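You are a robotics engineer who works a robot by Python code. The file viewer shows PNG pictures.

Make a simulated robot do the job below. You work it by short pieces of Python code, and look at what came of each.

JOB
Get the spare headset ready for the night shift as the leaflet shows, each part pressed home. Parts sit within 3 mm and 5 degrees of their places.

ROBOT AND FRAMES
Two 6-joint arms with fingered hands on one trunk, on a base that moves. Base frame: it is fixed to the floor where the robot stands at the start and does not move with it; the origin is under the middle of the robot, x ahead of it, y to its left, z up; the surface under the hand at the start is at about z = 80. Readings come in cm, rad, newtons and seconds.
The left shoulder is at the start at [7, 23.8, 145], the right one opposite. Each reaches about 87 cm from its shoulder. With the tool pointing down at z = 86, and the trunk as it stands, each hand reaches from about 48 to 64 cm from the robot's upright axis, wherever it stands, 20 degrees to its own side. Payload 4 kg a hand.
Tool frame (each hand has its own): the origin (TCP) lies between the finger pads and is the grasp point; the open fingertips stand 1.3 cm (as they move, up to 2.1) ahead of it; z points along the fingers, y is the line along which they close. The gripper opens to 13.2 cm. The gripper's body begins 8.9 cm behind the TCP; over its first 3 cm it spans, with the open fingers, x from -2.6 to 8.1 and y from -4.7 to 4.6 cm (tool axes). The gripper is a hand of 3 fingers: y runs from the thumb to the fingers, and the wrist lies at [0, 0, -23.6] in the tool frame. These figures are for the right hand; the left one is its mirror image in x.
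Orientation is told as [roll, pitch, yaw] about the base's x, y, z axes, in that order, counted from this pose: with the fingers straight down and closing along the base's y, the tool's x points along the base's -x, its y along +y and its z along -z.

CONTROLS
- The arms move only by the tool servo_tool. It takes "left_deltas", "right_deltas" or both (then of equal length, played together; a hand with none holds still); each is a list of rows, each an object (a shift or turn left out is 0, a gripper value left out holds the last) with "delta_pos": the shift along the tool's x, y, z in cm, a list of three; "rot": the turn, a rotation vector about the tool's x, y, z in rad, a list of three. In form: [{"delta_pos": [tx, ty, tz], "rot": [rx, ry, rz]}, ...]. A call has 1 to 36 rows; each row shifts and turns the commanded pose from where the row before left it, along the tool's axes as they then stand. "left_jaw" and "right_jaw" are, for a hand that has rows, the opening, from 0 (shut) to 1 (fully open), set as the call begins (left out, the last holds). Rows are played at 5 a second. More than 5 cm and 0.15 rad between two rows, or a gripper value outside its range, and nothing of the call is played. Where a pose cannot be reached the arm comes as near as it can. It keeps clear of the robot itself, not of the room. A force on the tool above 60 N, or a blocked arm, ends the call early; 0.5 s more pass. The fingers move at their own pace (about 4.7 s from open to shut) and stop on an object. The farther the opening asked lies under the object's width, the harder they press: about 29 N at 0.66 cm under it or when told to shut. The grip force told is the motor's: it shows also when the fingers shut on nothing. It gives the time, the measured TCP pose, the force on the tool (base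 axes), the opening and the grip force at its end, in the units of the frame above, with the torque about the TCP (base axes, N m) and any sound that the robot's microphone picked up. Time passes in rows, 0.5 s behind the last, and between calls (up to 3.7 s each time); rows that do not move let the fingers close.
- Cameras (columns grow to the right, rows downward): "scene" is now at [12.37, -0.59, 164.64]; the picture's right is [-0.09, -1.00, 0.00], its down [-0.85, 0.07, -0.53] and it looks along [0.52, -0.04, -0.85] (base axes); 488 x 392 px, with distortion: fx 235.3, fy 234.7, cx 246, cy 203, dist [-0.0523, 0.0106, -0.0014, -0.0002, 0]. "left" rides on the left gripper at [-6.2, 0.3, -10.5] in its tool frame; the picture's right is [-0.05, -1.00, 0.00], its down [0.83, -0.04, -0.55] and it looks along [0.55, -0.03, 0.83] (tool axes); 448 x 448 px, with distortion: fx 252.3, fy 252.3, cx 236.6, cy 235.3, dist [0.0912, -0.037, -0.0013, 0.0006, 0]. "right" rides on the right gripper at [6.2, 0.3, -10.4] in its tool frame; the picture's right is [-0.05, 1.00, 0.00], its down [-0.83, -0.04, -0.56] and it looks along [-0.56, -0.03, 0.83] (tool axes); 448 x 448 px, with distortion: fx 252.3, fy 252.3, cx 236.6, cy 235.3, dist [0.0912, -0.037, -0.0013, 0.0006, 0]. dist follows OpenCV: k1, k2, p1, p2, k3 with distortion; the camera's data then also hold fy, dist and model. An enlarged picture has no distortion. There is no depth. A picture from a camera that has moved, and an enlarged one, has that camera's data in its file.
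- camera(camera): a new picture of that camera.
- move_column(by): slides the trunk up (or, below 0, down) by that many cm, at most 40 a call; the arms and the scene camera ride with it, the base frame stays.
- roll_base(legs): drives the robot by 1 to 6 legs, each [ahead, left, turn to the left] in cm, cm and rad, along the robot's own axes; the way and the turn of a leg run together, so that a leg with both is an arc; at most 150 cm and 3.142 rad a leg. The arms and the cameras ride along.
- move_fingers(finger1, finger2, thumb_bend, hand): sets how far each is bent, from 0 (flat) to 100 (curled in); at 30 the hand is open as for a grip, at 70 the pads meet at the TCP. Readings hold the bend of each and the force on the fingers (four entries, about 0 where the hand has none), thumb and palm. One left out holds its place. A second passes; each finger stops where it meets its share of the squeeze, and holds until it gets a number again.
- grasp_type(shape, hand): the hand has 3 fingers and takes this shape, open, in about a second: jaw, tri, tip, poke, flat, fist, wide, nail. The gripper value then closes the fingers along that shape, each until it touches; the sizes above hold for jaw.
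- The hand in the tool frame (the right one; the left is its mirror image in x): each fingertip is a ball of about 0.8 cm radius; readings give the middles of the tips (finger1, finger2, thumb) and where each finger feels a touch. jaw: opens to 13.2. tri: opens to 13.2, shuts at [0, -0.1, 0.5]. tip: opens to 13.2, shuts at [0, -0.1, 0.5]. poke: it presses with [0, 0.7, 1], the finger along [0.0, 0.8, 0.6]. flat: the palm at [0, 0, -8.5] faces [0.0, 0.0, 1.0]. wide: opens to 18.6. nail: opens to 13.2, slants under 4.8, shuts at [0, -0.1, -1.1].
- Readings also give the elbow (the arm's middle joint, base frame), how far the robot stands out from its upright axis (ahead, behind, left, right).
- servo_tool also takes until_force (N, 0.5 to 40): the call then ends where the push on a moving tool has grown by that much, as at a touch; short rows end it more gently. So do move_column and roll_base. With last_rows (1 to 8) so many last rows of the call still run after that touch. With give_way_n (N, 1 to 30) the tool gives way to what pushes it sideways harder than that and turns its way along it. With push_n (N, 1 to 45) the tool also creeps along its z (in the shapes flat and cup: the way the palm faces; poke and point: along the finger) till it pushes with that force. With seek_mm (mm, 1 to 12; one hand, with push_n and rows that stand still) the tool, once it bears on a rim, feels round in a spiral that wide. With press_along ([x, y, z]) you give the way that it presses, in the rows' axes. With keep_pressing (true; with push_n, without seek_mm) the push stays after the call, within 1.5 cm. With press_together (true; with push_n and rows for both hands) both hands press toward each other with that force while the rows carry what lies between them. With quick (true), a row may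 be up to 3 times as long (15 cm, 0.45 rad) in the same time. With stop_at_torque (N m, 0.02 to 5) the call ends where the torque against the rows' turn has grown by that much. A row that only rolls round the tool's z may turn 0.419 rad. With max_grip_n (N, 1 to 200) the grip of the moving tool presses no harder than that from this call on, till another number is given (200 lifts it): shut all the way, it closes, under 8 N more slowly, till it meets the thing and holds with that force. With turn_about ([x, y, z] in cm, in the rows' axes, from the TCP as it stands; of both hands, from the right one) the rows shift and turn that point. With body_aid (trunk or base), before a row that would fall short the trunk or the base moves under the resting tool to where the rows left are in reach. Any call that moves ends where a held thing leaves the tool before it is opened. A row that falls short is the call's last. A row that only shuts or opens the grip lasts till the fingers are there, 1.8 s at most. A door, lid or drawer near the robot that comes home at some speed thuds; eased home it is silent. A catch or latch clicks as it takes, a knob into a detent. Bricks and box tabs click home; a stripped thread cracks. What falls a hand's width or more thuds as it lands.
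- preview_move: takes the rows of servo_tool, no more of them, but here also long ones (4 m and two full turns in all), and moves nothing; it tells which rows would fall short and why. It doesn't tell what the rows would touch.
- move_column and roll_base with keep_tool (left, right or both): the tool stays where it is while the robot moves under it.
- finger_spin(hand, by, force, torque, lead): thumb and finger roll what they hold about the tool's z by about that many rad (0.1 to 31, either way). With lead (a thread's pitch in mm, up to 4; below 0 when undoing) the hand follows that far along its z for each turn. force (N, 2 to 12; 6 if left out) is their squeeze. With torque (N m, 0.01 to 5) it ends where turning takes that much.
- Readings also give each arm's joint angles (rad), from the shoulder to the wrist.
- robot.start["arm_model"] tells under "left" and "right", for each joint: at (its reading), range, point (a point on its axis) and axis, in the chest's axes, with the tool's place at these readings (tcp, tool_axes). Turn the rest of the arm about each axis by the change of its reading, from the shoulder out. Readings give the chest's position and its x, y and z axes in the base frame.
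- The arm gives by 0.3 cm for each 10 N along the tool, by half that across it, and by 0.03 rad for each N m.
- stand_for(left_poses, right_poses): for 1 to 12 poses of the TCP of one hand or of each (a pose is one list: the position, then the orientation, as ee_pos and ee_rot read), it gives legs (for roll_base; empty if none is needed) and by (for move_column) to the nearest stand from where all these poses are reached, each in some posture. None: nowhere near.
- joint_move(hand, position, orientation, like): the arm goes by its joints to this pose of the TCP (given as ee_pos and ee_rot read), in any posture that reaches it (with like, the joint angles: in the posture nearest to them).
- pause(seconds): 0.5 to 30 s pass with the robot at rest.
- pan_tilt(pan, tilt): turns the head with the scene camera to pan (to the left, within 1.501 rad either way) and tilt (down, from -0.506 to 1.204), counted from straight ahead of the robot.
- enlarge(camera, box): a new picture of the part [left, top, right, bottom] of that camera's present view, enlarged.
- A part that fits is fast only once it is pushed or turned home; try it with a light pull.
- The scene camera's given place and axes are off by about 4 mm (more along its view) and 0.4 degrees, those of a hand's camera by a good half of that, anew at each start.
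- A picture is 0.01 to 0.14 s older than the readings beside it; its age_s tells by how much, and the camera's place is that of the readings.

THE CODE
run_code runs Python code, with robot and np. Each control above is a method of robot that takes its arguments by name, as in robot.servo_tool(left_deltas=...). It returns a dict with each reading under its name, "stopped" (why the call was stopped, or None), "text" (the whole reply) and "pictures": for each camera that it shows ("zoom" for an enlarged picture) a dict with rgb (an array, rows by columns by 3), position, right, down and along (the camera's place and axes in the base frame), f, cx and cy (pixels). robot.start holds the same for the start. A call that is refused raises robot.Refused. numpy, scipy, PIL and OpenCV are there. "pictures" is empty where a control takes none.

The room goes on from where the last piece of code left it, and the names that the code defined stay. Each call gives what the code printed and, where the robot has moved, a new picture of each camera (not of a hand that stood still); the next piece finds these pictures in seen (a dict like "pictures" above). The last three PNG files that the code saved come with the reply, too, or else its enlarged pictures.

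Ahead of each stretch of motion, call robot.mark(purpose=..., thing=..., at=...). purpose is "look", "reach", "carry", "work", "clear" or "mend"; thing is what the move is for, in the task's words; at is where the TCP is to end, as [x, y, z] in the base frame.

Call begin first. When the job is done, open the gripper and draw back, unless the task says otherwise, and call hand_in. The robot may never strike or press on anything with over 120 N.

Request:
begin()

```text
The code runs in /workdir/runs/start0.
time_s: 0.0
left_ee_pos: [59.13, 23.42, 106.21]
left_ee_rot: [0.0, 0.002, -0.001]
left_wrist_force: [0.4, -0.2, -0.2]
left_moment: [0.01, -0.01, 0.01]
left_finger_gap: 13.19
left_grip_force: 0.0
left_shape: jaw
left_bend: [30.0, 30.0, 30.0]
left_finger forces: [0.0, 0.0, 0.0, 0.1, 0.0, 0.1]
left_fingertips: [[-1.24, 7.43, 0.51], [1.19, 7.43, 0.48], [0.06, -7.5, 0.47]]
left_joint angles: [0.635, -0.009, 0.0, 1.316, -0.007, -1.951, 1.573]
left_elbow: [28.31, 23.33, 121.08]
right_ee_pos: [47.64, -23.34, 100.92]
right_ee_rot: [-0.002, 0.001, 0.0]
right_wrist_force: [0.2, 0.5, -0.7]
right_moment: [0.0, -0.01, 0.0]
right_finger_gap: 13.17
right_grip_force: 0.1
right_shape: jaw
right_bend: [30.0, 30.0, 30.0]
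right_finger forces: [0.1, 0.0, 0.0, 0.1, 0.0, 0.1]
right_fingertips: [[1.15, 7.33, 0.52], [-1.22, 7.37, 0.48], [0.02, -7.48, 0.41]]
right_joint angles: [0.23, -0.014, 0.0, 1.763, -0.014, -1.993, -1.574]
right_elbow: [17.33, -23.3, 114.42]
trunk travel left (down, up): [-89.6, 4.4]
robot x, y, heading: [-0.08, -0.14, 0.001]
stands out: [67.9, 23.5, 31.8, 31.9]
chest position: [0.46, 0.03, 145.04]
chest axes: [[1.0, 0.0, -0.0028], [0.0, 1.0, 0.0], [0.0028, 0.0, 1.0]]
head pan, tilt: [-0.086, 1.014]
at 0 s; pictures: scene, right, left
```

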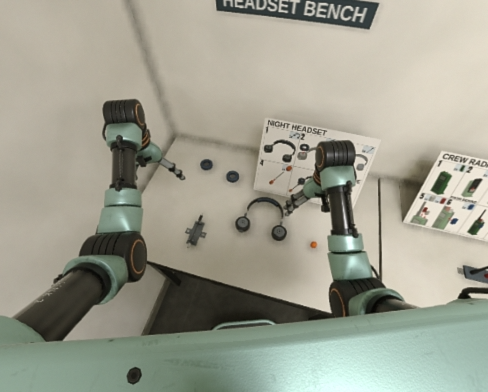

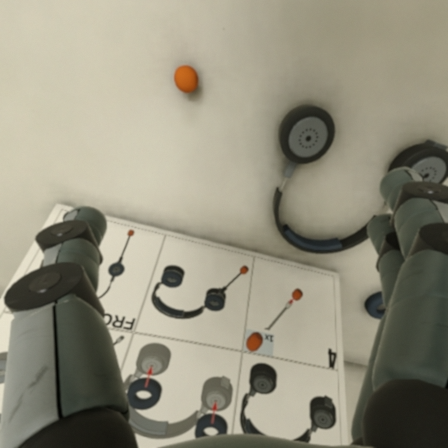

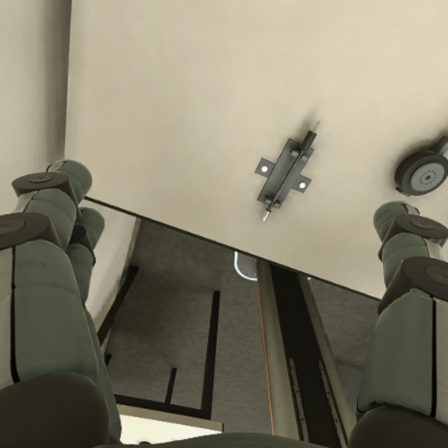

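```python
from PIL import Image
import json
print(robot.start.keys())
def save(p,name,scale=1):
    im=Image.fromarray(np.asarray(p['rgb']).astype('uint8'))
    if scale!=1: im=im.resize((int(im.width*scale),int(im.height*scale)),Image.LANCZOS)
    im.save(name)
r=robot.enlarge(camera="scene",box=[245,105,385,220])
print(r['text'])
p=r['pictures']['zoom']; print({k:(v if k!='rgb' else v.shape) for k,v in p.items()})
save(p,'a.png')
r=robot.enlarge(camera="right",box=[60,190,350,448]); 
p=r['pictures']['zoom'];Image.fromarray(p['rgb']).rotate(180).save('b.png')
r=robot.enlarge(camera="scene",box=[175,145,325,260]); save(r['pictures']['zoom'],'c.png')
print(robot.start['arm_model'])
for k,v in robot.start['pictures'].items():
    print(k,{a:b for a,b in v.items() if a!='rgb'})
```

```text
dict_keys(['stopped', 'text', 'time_s', 'left_ee_pos', 'left_ee_rot', 'left_wrist_force', 'left_moment', 'left_finger_gap', 'left_grip_force', 'left_shape', 'left_bend', 'left_finger forces', 'left_fingertips', 'left_joint angles', 'left_elbow', 'right_ee_pos', 'right_ee_rot', 'right_wrist_force', 'right_moment', 'right_finger_gap', 'right_grip_force', 'right_shape', 'right_bend', 'right_finger forces', 'right_fingertips', 'right_joint angles', 'right_elbow', 'trunk travel left (down, up)', 'robot x, y, heading', 'stands out', 'chest position', 'chest axes', 'head pan, tilt', 'pictures', 'arm_model'])
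3.32 times; it has an f, cx and cy of its own
{'position': array([ 12.37,  -0.59, 164.64]), 'right': array([-8.530e-02, -9.964e-01,  3.000e-04]), 'down': array([-0.8476,  0.0724, -0.5256]), 'along': array([ 0.5237, -0.045 , -0.8507]), 'f': 781.1, 'cx': 9.0, 'cy': 333.6, 'age_s': 0.036, 'rgb': (392, 488, 3)}
{'left': {'at': [0.63565, -0.00785, 0.0, 1.31668, -0.00733, -1.95058, 1.57184], 'range': [[-1.15192, 2.96706], [-0.40143, 2.56563], [0.0, 0.0], [0.03491, 2.51327], [-2.86234, 2.86234], [-2.00713, 2.00713], [-3.00197, 3.00197]], 'point': [[6.59, 16.79, 0.06], [6.59, 23.77, 0.06], [12.32, 23.69, -7.66], [28.1, 23.51, -23.89], [38.58, 23.47, -22.88], [58.46, 23.43, -14.84], [58.49, 23.43, -20.34]], 'axis': [[0.0, -1.0, 0.0], [0.8031, 0.0, 0.5959], [0.0, 0.0, 0.0], [-0.0047, -1.0, 0.0063], [-0.9271, 0.002, -0.3749], [-0.002, -1.0, -0.0004], [-0.0046, -0.0004, 1.0]], 'slides': [False, False, False, False, False, False, False], 'tcp': [58.57, 23.44, -38.48], 'tool_axes': [[-1.0, 0.0009, -0.0046], [0.0009, 1.0, 0.0004], [0.0046, 0.0004, -1.0]]}, 'right': {'at': [0.23091, -0.01361, 0.0, 1.76366, -0.01431, -1.99282, -1.57359], 'range': [[-1.15192, 2.96706], [-0.40143, 2.56563], [0.0, 0.0], [0.03491, 2.51327], [-2.86234, 2.86234], [-2.00713, 2.00713], [-3.00197, 3.00197]], 'point': [[6.59, -16.79, 0.06], [6.59, -23.77, 0.06], [8.82, -23.64, -9.29], [16.93, -23.33, -30.42], [27.36, -23.32, -28.97], [46.88, -23.38, -20.1], [46.91, -23.37, -25.6]], 'axis': [[0.0, -1.0, 0.0], [-0.9728, 0.0, -0.2316], [0.0, 0.0, 0.0], [0.0031, -0.9999, -0.0132], [0.9104, -0.0026, 0.4137], [-0.0028, -1.0, -0.0002], [0.0046, 0.0002, -1.0]], 'slides': [False, False, False, False, False, False, False], 'tcp': [46.99, -23.37, -43.73], 'tool_axes': [[-1.0, 0.0, -0.0046], [0.0, 1.0, 0.0002], [0.0046, 0.0002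, -1.0]]}}
scene {'position': array([ 12.37,  -0.59, 164.64]), 'right': array([-8.530e-02, -9.964e-01,  3.000e-04]), 'down': array([-0.8476,  0.0724, -0.5256]), 'along': array([ 0.5237, -0.045 , -0.8507]), 'f': 235.3, 'cx': 246.0, 'cy': 203.0, 'fy': 234.7, 'dist': array([-0.0523,  0.0106, -0.0014, -0.0002,  0.    ]), 'model': 'radial', 'age_s': 0.036}
right {'position': array([ 41.33, -23.01, 111.29]), 'right': array([ 5.270e-02,  9.987e-01, -1.000e-04]), 'down': array([ 0.831 , -0.0438,  0.5545]), 'along': array([ 0.5538, -0.0293, -0.8322]), 'f': 252.3, 'cx': 236.6, 'cy': 235.3, 'fy': 252.3, 'dist': array([ 0.0912, -0.037 , -0.0013,  0.0006,  0.    ]), 'model': 'radial', 'age_s': 0.019}
left {'position': array([ 65.37,  23.84, 116.74]), 'right': array([ 4.950e-02, -9.988e-01, -6.000e-04]), 'down': array([-0.8303, -0.0415,  0.5557]), 'along': array([-0.5551, -0.027 , -0.8314]), 'f': 252.3, 'cx': 236.6, 'cy': 235.3, 'fy': 252.3, 'dist': array([ 0.0912, -0.037 , -0.0013,  0.0006,  0.    ]), 'model': 'radial', 'age_s': 0.023}
at 0 s; pictures: a.png, b.png, c.png
```

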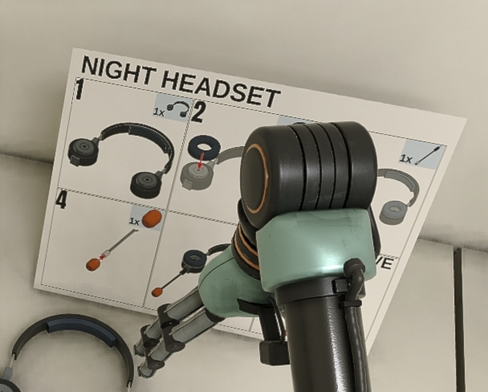

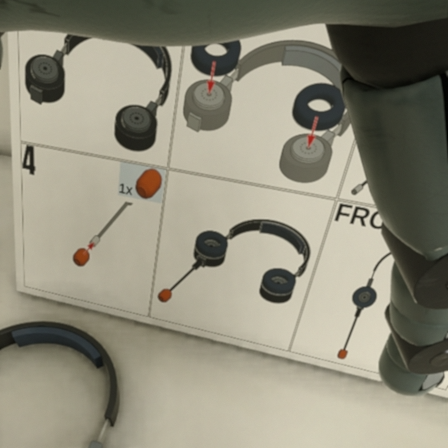

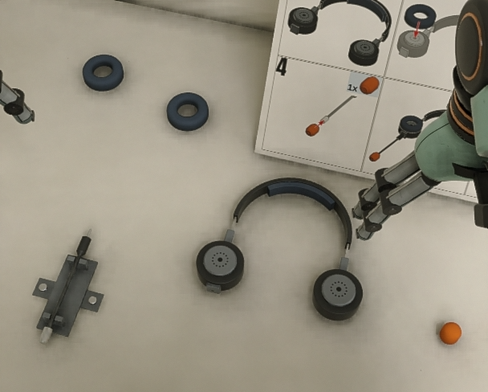

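```python
def zoom(cam,box,name,scale=2,rot=0):
    r=robot.enlarge(camera=cam,box=[int(b) for b in box]); p=r['pictures']['zoom']
    im=Image.fromarray(np.asarray(p['rgb']).astype('uint8'))
    if scale!=1: im=im.resize((int(im.width*scale),int(im.height*scale)),Image.BICUBIC)
    if rot: im=im.rotate(rot)
    im.save(name); return p
Z={}
Z['s_boom']=zoom('scene',[165,205,227,255],'a.png')
Z['l_boom']=zoom('left',[235,115,345,225],'b.png')
Z['l_cup']=zoom('left',[373,130,448,205],'c.png')
```

```text
at 0 s; pictures: a.png, b.png, c.png
```

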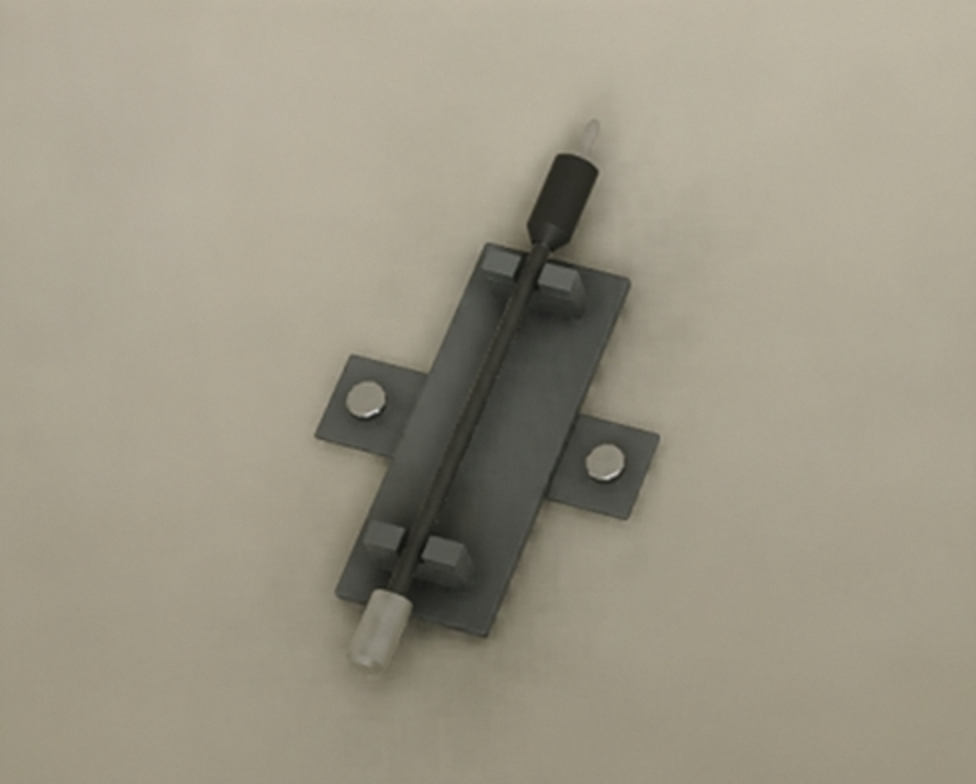

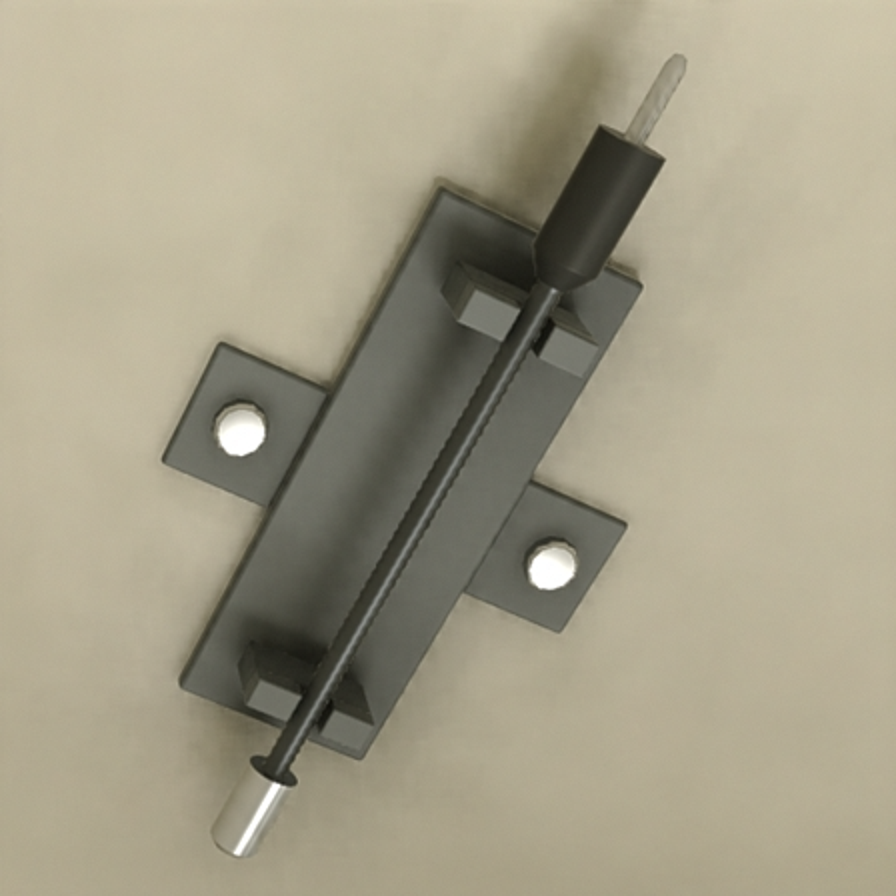

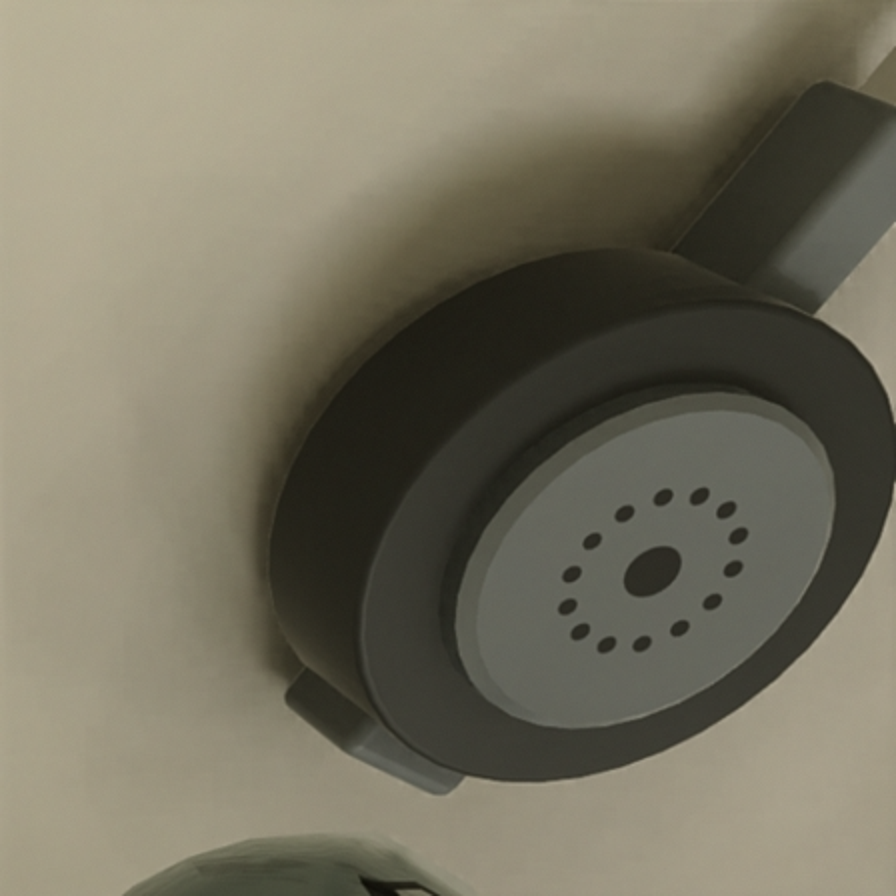

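```python
Z['s_hs']=zoom('scene',[226,190,296,246],'a.png')
Z['s_cush']=zoom('scene',[190,148,250,196],'b.png')
Z['r_ws']=zoom('right',[150,42,225,117],'c.png')
```

```text
at 0 s; pictures: a.png, b.png, c.png
```

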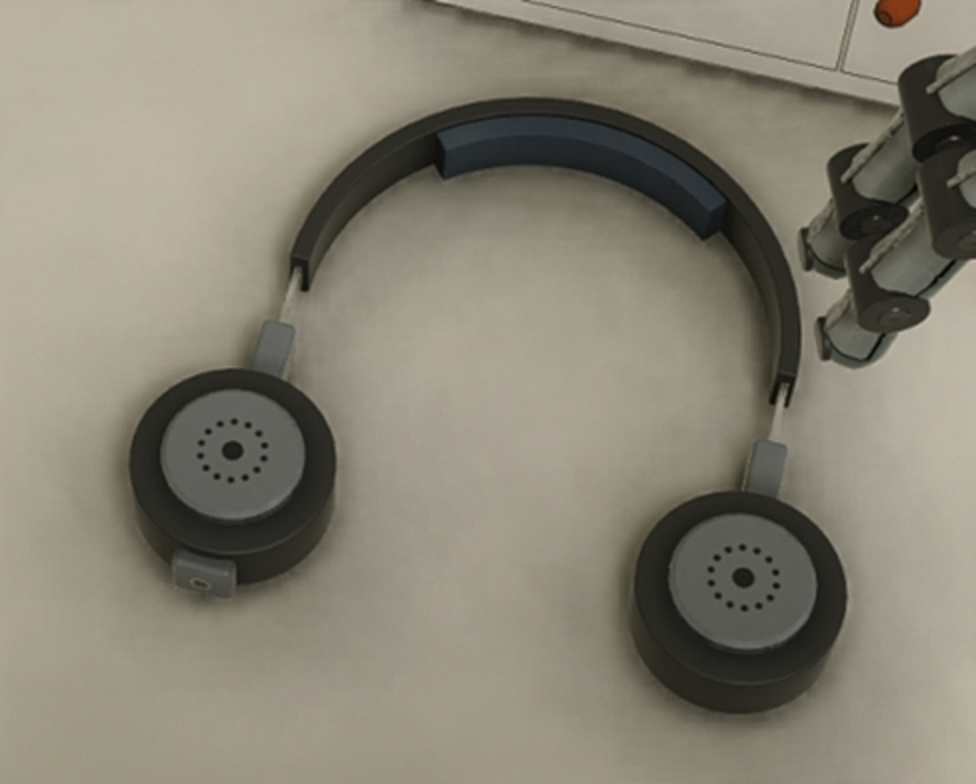

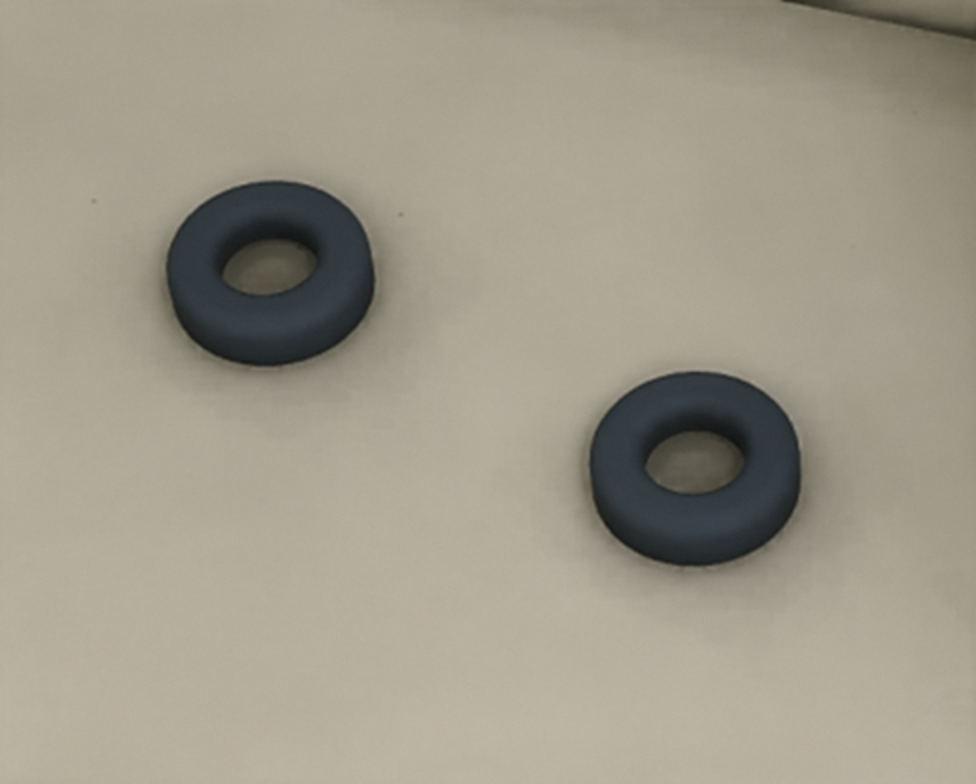

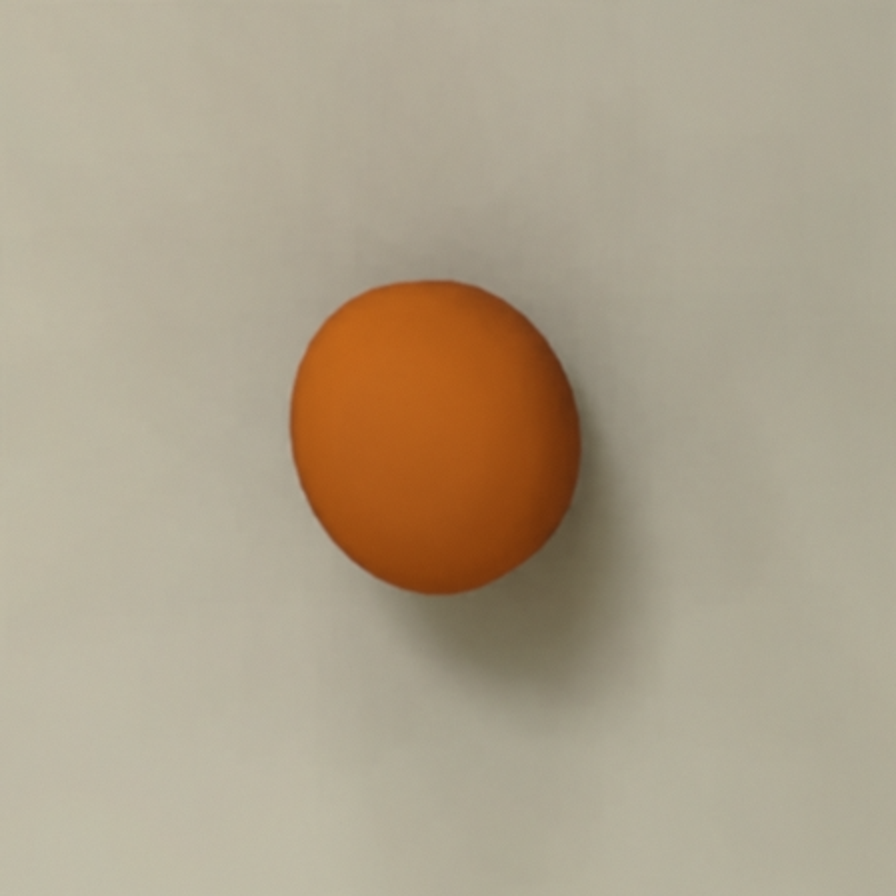

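```python
Z['r_p4']=zoom('right',[235,265,345,375],'a.png',rot=180)
Z['r_p5']=zoom('right',[85,215,260,345],'b.png',rot=180)
Z['r_p2']=zoom('right',[100,320,260,448],'c.png',rot=180)
```

```text
at 0 s; pictures: a.png, b.png, c.png
```

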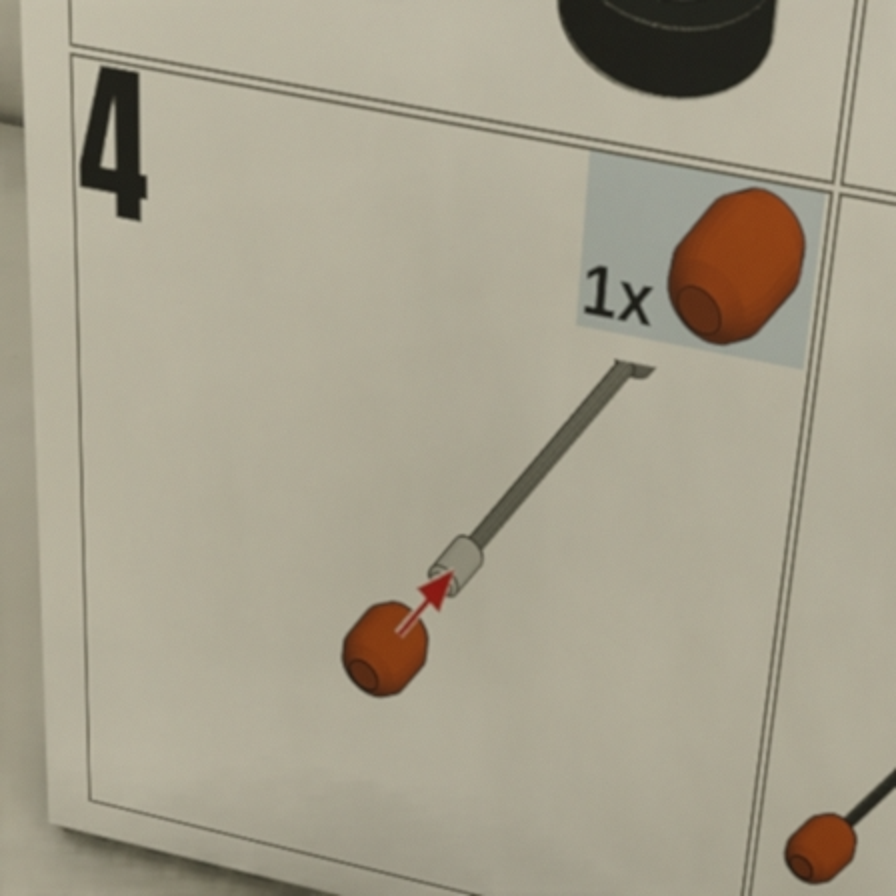

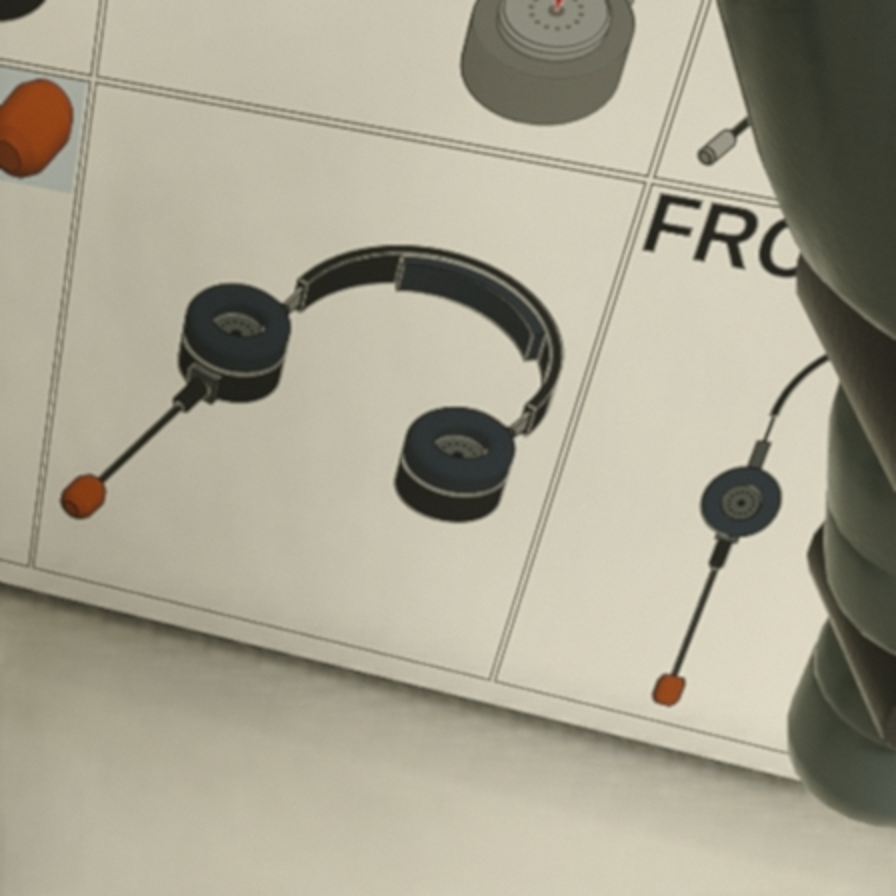

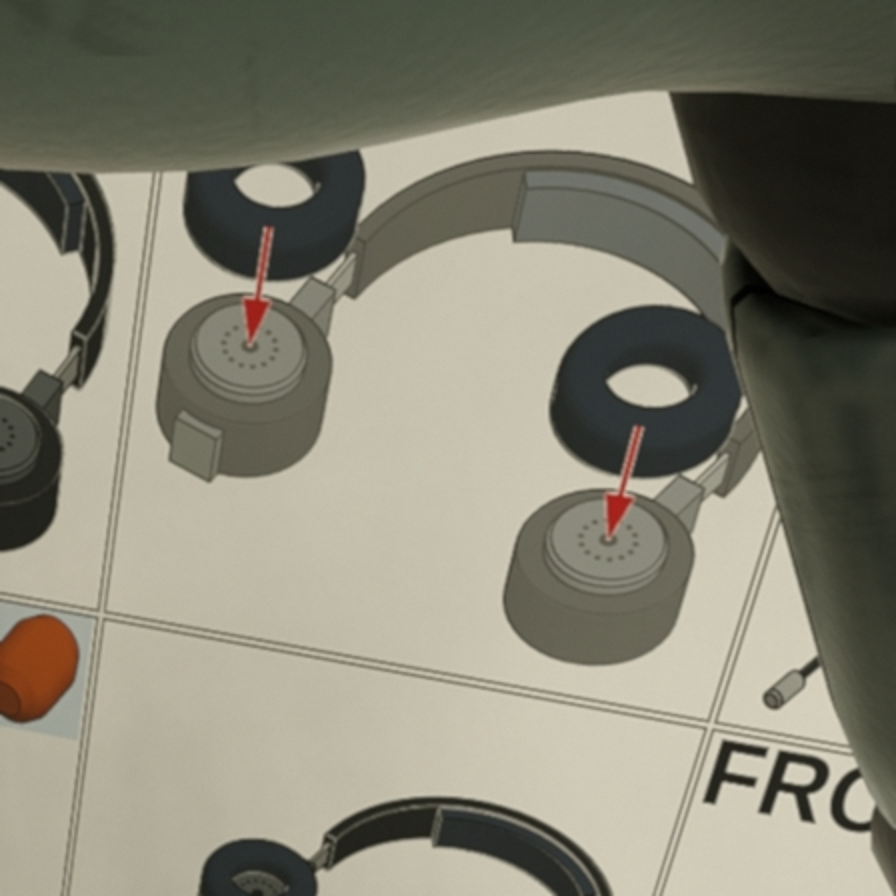

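```python
Z['s_ws']=zoom('scene',[294,229,334,261],'a.png')
Z['s_sock']=zoom('scene',[222,210,262,242],'b.png')
Z['s_p3']=zoom('scene',[320,125,400,205],'c.png')
```

```text
at 0 s; pictures: a.png, b.png, c.png
```

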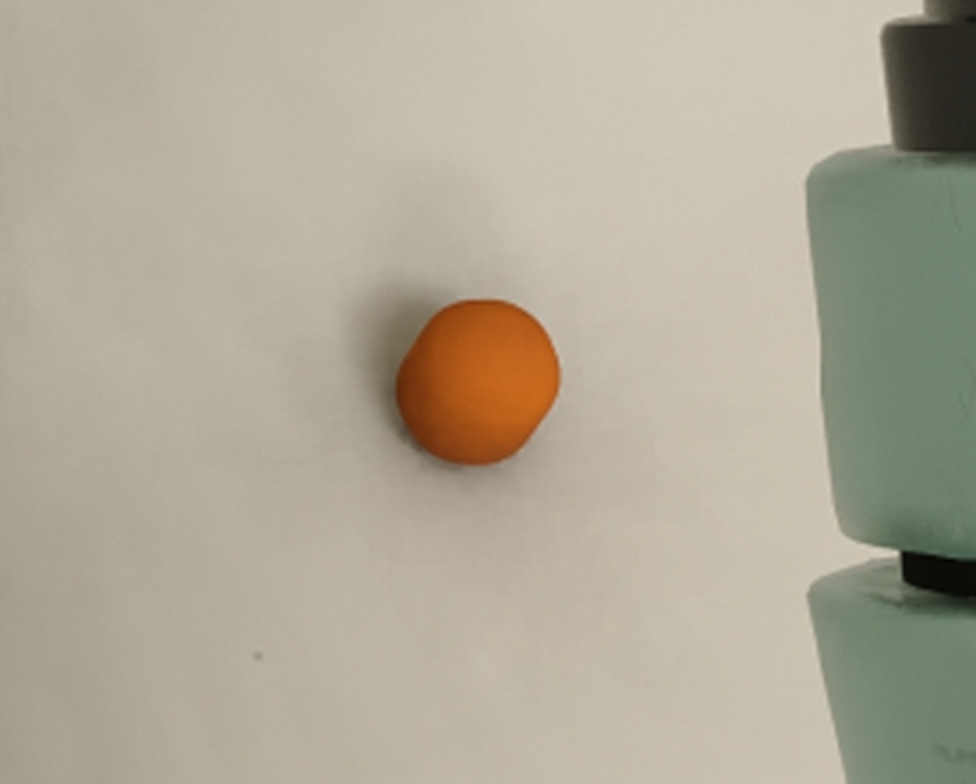

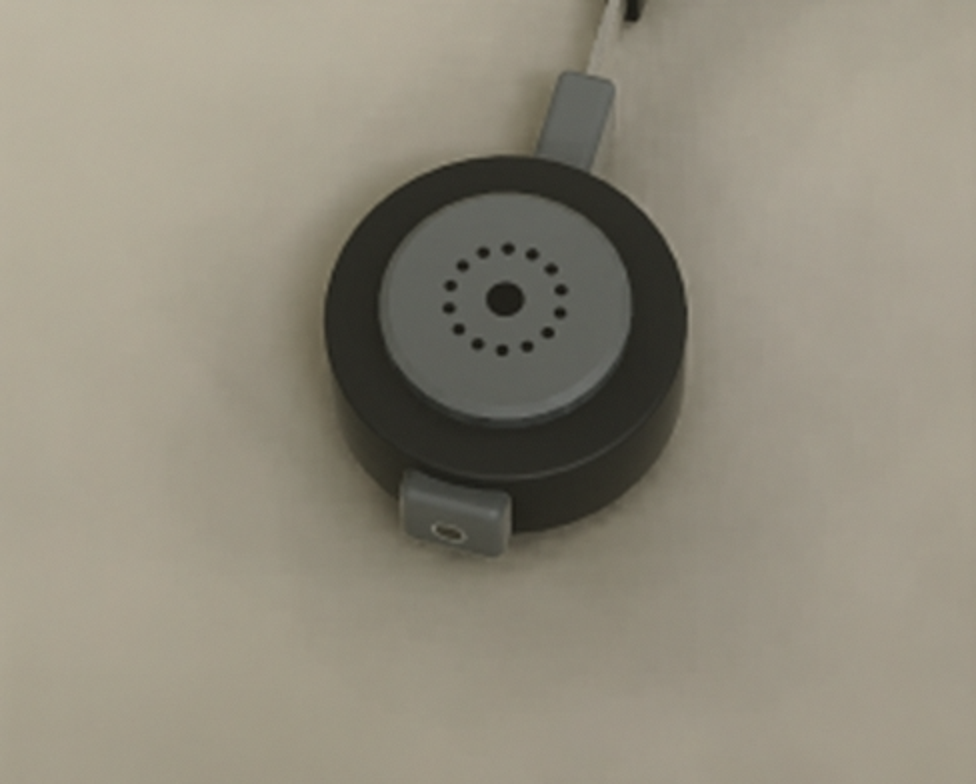

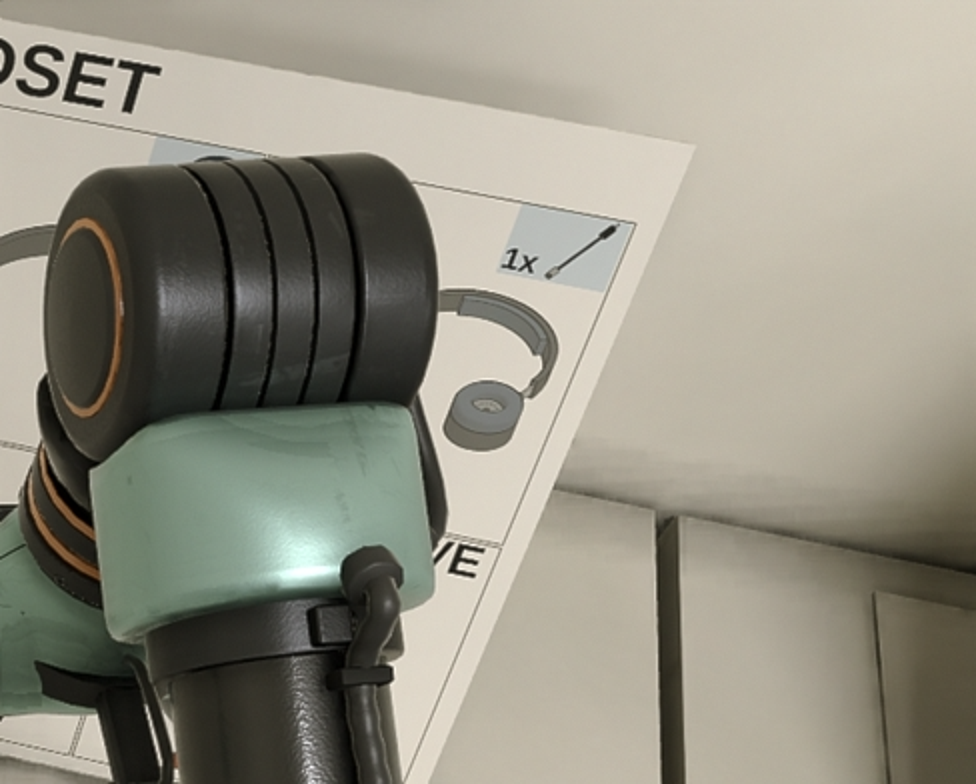

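```python
import cv2
from scipy.spatial.transform import Rotation as Rot
from scipy.optimize import least_squares
np.set_printoptions(precision=3,suppress=True,linewidth=160)
def ray(p,u,v,s=2):
    u=(u+0.5)/s-0.5; v=(v+0.5)/s-0.5
    if 'dist' in p and p['dist'] is not None:
        K=np.array([[p['f'],0,p['cx']],[0,p.get('fy',p['f']),p['cy']],[0,0,1]])
        x,y=cv2.undistortPoints(np.array([[[u,v]]],float),K,np.array(p['dist'],float))[0,0]
    else:
        x=(u-p['cx'])/p['f']; y=(v-p['cy'])/p['f']
    d=np.array(p['along'])+x*np.array(p['right'])+y*np.array(p['down'])
    return np.array(p['position'],float),d/np.linalg.norm(d)
def proj(p,X,s=2):
    X=np.atleast_2d(X)-np.array(p['position'])
    z=X@np.array(p['along']); x=X@np.array(p['right'])/z; y=X@np.array(p['down'])/z
    if 'dist' in p and p['dist'] is not None:
        k1,k2,p1,p2,k3=p['dist']; r2=x*x+y*y; c=1+k1*r2+k2*r2*r2+k3*r2**3
        x,y=x*c+2*p1*x*y+p2*(r2+2*x*x), y*c+p1*(r2+2*y*y)+2*p2*x*y
    u=x*p['f']+p['cx']; v=y*p.get('fy',p['f'])+p['cy']
    return np.stack([(u+0.5)*s-0.5,(v+0.5)*s-0.5],-1)
def tri(*rays):
    A=np.zeros((3,3));b=np.zeros(3)
    for o,d in rays:
        M=np.eye(3)-np.outer(d,d);A+=M;b+=M@o
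    X=np.linalg.solve(A,b)
    return X,[round(float(np.linalg.norm(np.cross(X-o,d))),3) for o,d in rays]
def onz(p,u,v,z,s=2):
    o,d=ray(p,u,v,s); return o+d*(z-o[2])/d[2]
print('lcup',tri(ray(Z['s_sock'],505,299),ray(Z['l_cup'],652,571)))
for n,a,b in [('tip',(594,120),(680,55)),('scr1',(366,399),(240,430)),('scr2',(604,462),(551,567)),('c1',(352,354),(219,342)),('c2',(315,436),(162,461)),('c3',(659,434),(627,523)),('c4',(627,518),(559,632)),('c5',(630,280),(642,285)),('c6',(487,243),(440,186)),('c7',(335,594),(179,684)),('c8',(486,636),(360,759)),('micend',(369,660),(232,840)),('micbase',(392,600),(274,770)),('plugface',(577,163),(632,143)),('post',(501,263),(487,314)),('post2',(443,552),(345,726))]:
    print(n,tri(ray(Z['s_boom'],*a),ray(Z['l_boom'],*b)))
print('ws',tri(ray(Z['s_ws'],478,382),ray(Z['r_ws'],436,436)))
Z['r_cup']=zoom('right',[268,98,346,176],'a.png')
Z['r_cup2']=zoom('right',[373,125,448,200],'b.png')
Z['r_cush']=zoom('right',[335,265,410,340],'c.png')
for k in Z: print(k,Z[k]['f'],Z[k]['cx'],Z[k]['cy'])
```

```text
lcup (array([53.643, -2.66 , 83.172]), [0.296, 0.296])
tip (array([59.947, 13.087, 82.054]), [0.241, 0.241])
scr1 (array([53.209, 19.01 , 80.606]), [0.254, 0.254])
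scr2 (array([50.934, 13.001, 80.591]), [0.268, 0.268])
c1 (array([54.653, 19.501, 80.299]), [0.263, 0.263])
c2 (array([52.456, 20.316, 80.288]), [0.246, 0.246])
c3 (array([51.726, 11.677, 80.263]), [0.271, 0.271])
c4 (array([49.515, 12.484, 80.252]), [0.285, 0.285])
c5 (array([56.044, 12.395, 80.443]), [0.265, 0.265])
c6 (array([57.472, 16.11 , 80.415]), [0.259, 0.259])
c7 (array([48.113, 19.598, 80.369]), [0.255, 0.255])
c8 (array([46.683, 15.886, 80.347]), [0.277, 0.277])
micend (array([45.663, 18.392, 81.948]), [0.317, 0.317])
micbase (array([47.174, 17.835, 81.932]), [0.241, 0.241])
plugface (array([58.66 , 13.534, 82.113]), [0.278, 0.278])
post (array([55.905, 15.386, 82.214]), [0.255, 0.255])
post2 (array([48.236, 16.639, 82.074]), [0.263, 0.263])
ws (array([ 42.3  , -27.902,  83.495]), [0.231, 0.231])
s_boom 1821.3 633.9 -15.9
l_boom 1044.1 6.6 488.9
l_cup 1552.2 -803.5 625.1
s_hs 1633.0 139.2 90.7
s_cush 1904.8 455.6 448.3
r_ws 1545.3 516.8 1144.9
r_p4 1044.1 6.6 -119.6
r_p5 660.8 386.6 108.9
r_p2 724.2 381.5 -187.8
s_ws 2811.7 -575.1 -312.4
s_sock 2859.8 292.5 -85.3
s_p3 1119.8 -309.2 381.0
r_cup 1475.1 -178.9 784.7
r_cup2 1552.2 -802.7 654.5
r_cush 1538.5 -579.9 -176.3
at 0 s; pictures: a.png, b.png, c.png
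```

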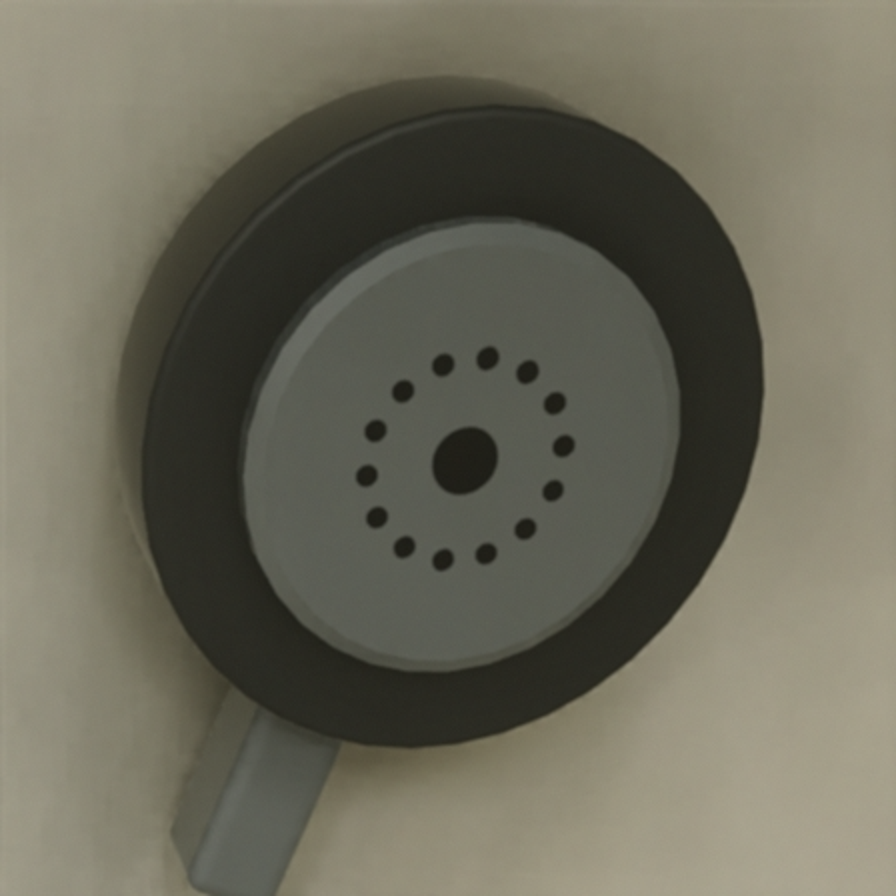

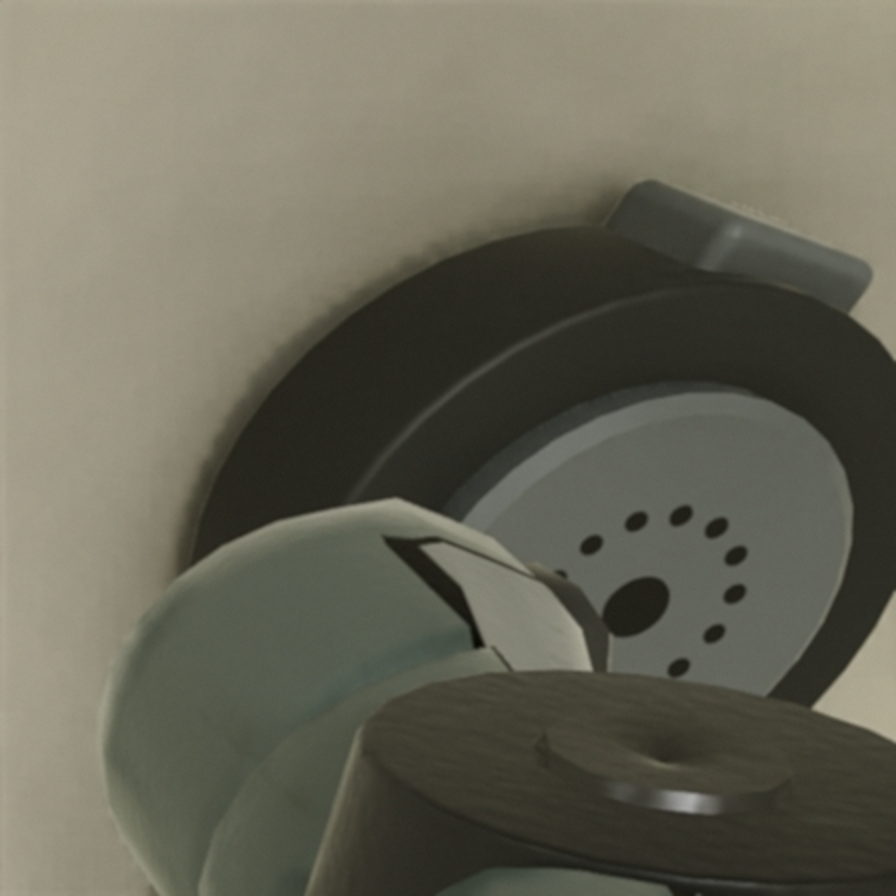

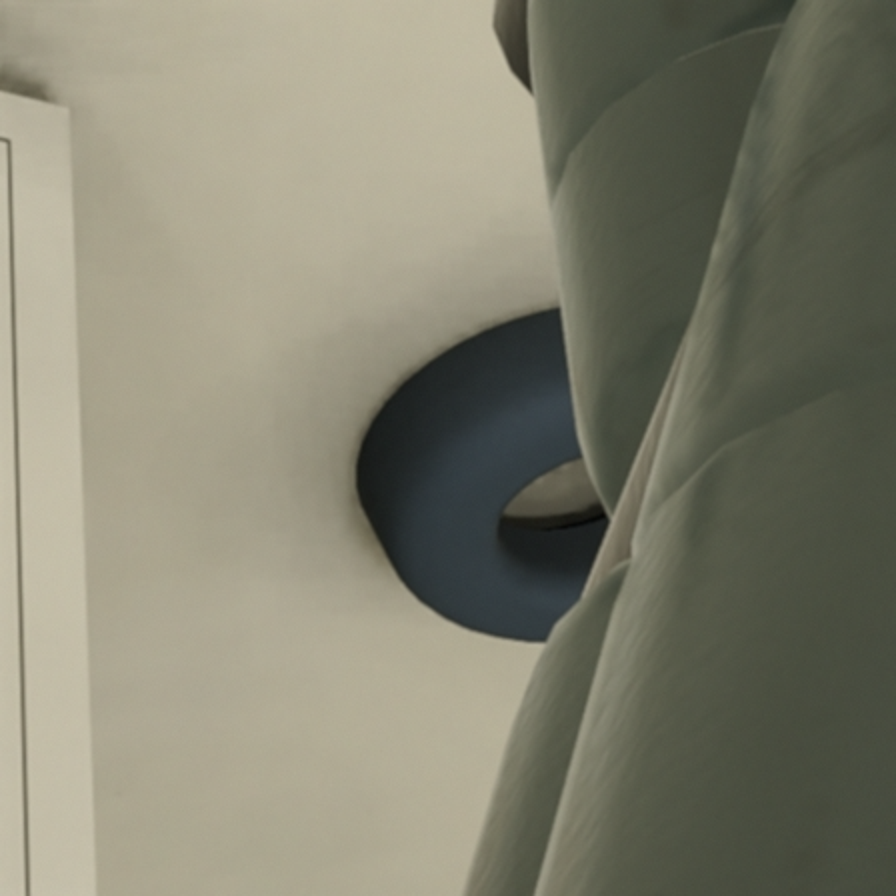

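```python
rs=ray(Z['s_sock'],505,299); rl=ray(Z['l_cup'],652,571); rr=ray(Z['r_cup2'],636,606)
print('lcup l+r',tri(rl,rr)); print('lcup s+r',tri(rs,rr)); print('all',tri(rs,rl,rr))
print('rcup',tri(ray(Z['s_hs'],743,577),ray(Z['r_cup'],465,460)))
for z in (82.6,83,83.4):
    print(z,'L',onz(Z['s_sock'],505,299,z),onz(Z['l_cup'],652,571,z),onz(Z['r_cup2'],636,606,z))
    print(z,'R',onz(Z['s_hs'],743,577,z),onz(Z['r_cup'],465,460,z))
print('cush',onz(Z['s_cush'],271,272,81),onz(Z['s_cush'],696,468,81))
print('cush dia',np.linalg.norm(onz(Z['s_cush'],590,468,81)-onz(Z['s_cush'],801,468,81)), np.linalg.norm(onz(Z['s_cush'],645,462,81)-onz(Z['s_cush'],746,462,81)))
print('cup dia',np.linalg.norm(onz(Z['s_sock'],324,320,82.5)-onz(Z['s_sock'],688,320,82.5)), np.linalg.norm(onz(Z['s_sock'],379,305,83)-onz(Z['s_sock'],632,305,83)))
for z in (81.3,81.6,82):
  print('ws',onz(Z['s_ws'],478,382,z),onz(Z['r_ws'],436,436,z))
print('ws dia',np.linalg.norm(onz(Z['r_ws'],290,425,81.5)-onz(Z['r_ws'],581,447,81.5)))
for z in (81,81.3,81.6): print('sock',onz(Z['s_sock'],448,531,z))
S0=robot.start['pictures']['scene']
for n,uv in [('tab fl',(147,263)),('tab fr',(330,313)),('tab bl',(176,133)),('tab l',(141,190)),('leaf bl',(252,190)),('tab br',(380,178)),('tab r',(380,275))]:
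    print(n,onz(S0,*uv,80,s=1))
R0=robot.start['pictures']['right'];L0=robot.start['pictures']['left']
print('leaf',onz(R0,340,273,80,1),onz(R0,57,204,80,1))
print('table edge',onz(L0,90,198,80,1),onz(L0,378,298,80,1),onz(L0,70,10,80,1),onz(L0,66,150,80,1))
save(S0,'a.png',2.5)
zoom('scene',[140,240,340,392],'b.png')
```

```text
lcup l+r (array([53.341, -2.394, 83.062]), [0.132, 0.132])
lcup s+r (array([53.15 , -2.876, 83.967]), [0.288, 0.288])
all (array([53.465, -2.576, 83.24 ]), [0.444, 0.203, 0.334])
rcup (array([ 47.982, -16.175,  84.743]), [0.134, 0.134])
82.6 L [54.168 -2.888 82.6  ] [53.293 -2.819 82.6  ] [53.416 -1.999 82.6  ]
82.6 R [ 49.076 -16.548  82.6  ] [ 48.383 -15.69   82.6  ]
83 L [53.964 -2.877 83.   ] [53.435 -2.506 83.   ] [53.247 -2.292 83.   ]
83 R [ 48.897 -16.47   83.   ] [ 48.284 -15.793  83.   ]
83.4 L [53.761 -2.866 83.4  ] [53.576 -2.194 83.4  ] [53.079 -2.585 83.4  ]
83.4 R [ 48.718 -16.392  83.4  ] [ 48.186 -15.895  83.4  ]
cush [86.45 11.52 81.  ] [78.309 -0.245 81.   ]
cush dia 5.852855845721485 2.8045370351741092
cup dia 5.836130384687641 4.0379526693756285
ws [ 43.012 -28.861  81.3  ] [ 42.489 -28.064  81.3  ]
ws [ 42.902 -28.759  81.6  ] [ 42.477 -28.013  81.6  ]
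ws [ 42.755 -28.623  82.   ] [ 42.462 -27.946  82.   ]
ws dia 2.3965040913347146
sock [50.926 -1.702 81.   ]
sock [50.788 -1.698 81.3  ]
sock [50.649 -1.694 81.6  ]
tab fl [41.543 33.573 80.   ]
tab fr [ 19.073 -29.242  80.   ]
tab bl [110.576  27.758  80.   ]
tab l [75.143 40.624 80.   ]
leaf bl [70.934 -8.257 80.   ]
tab br [ 72.685 -67.763  80.   ]
tab r [ 29.671 -50.798  80.   ]
leaf [70.41  -7.705 80.   ] [ 55.907 -47.782  80.   ]
table edge [46.658 45.804 80.   ] [26.936 -6.806 80.   ] [68.6   41.721 80.   ] [53.84 46.99 80.  ]
at 0 s; pictures: a.png, b.png
```

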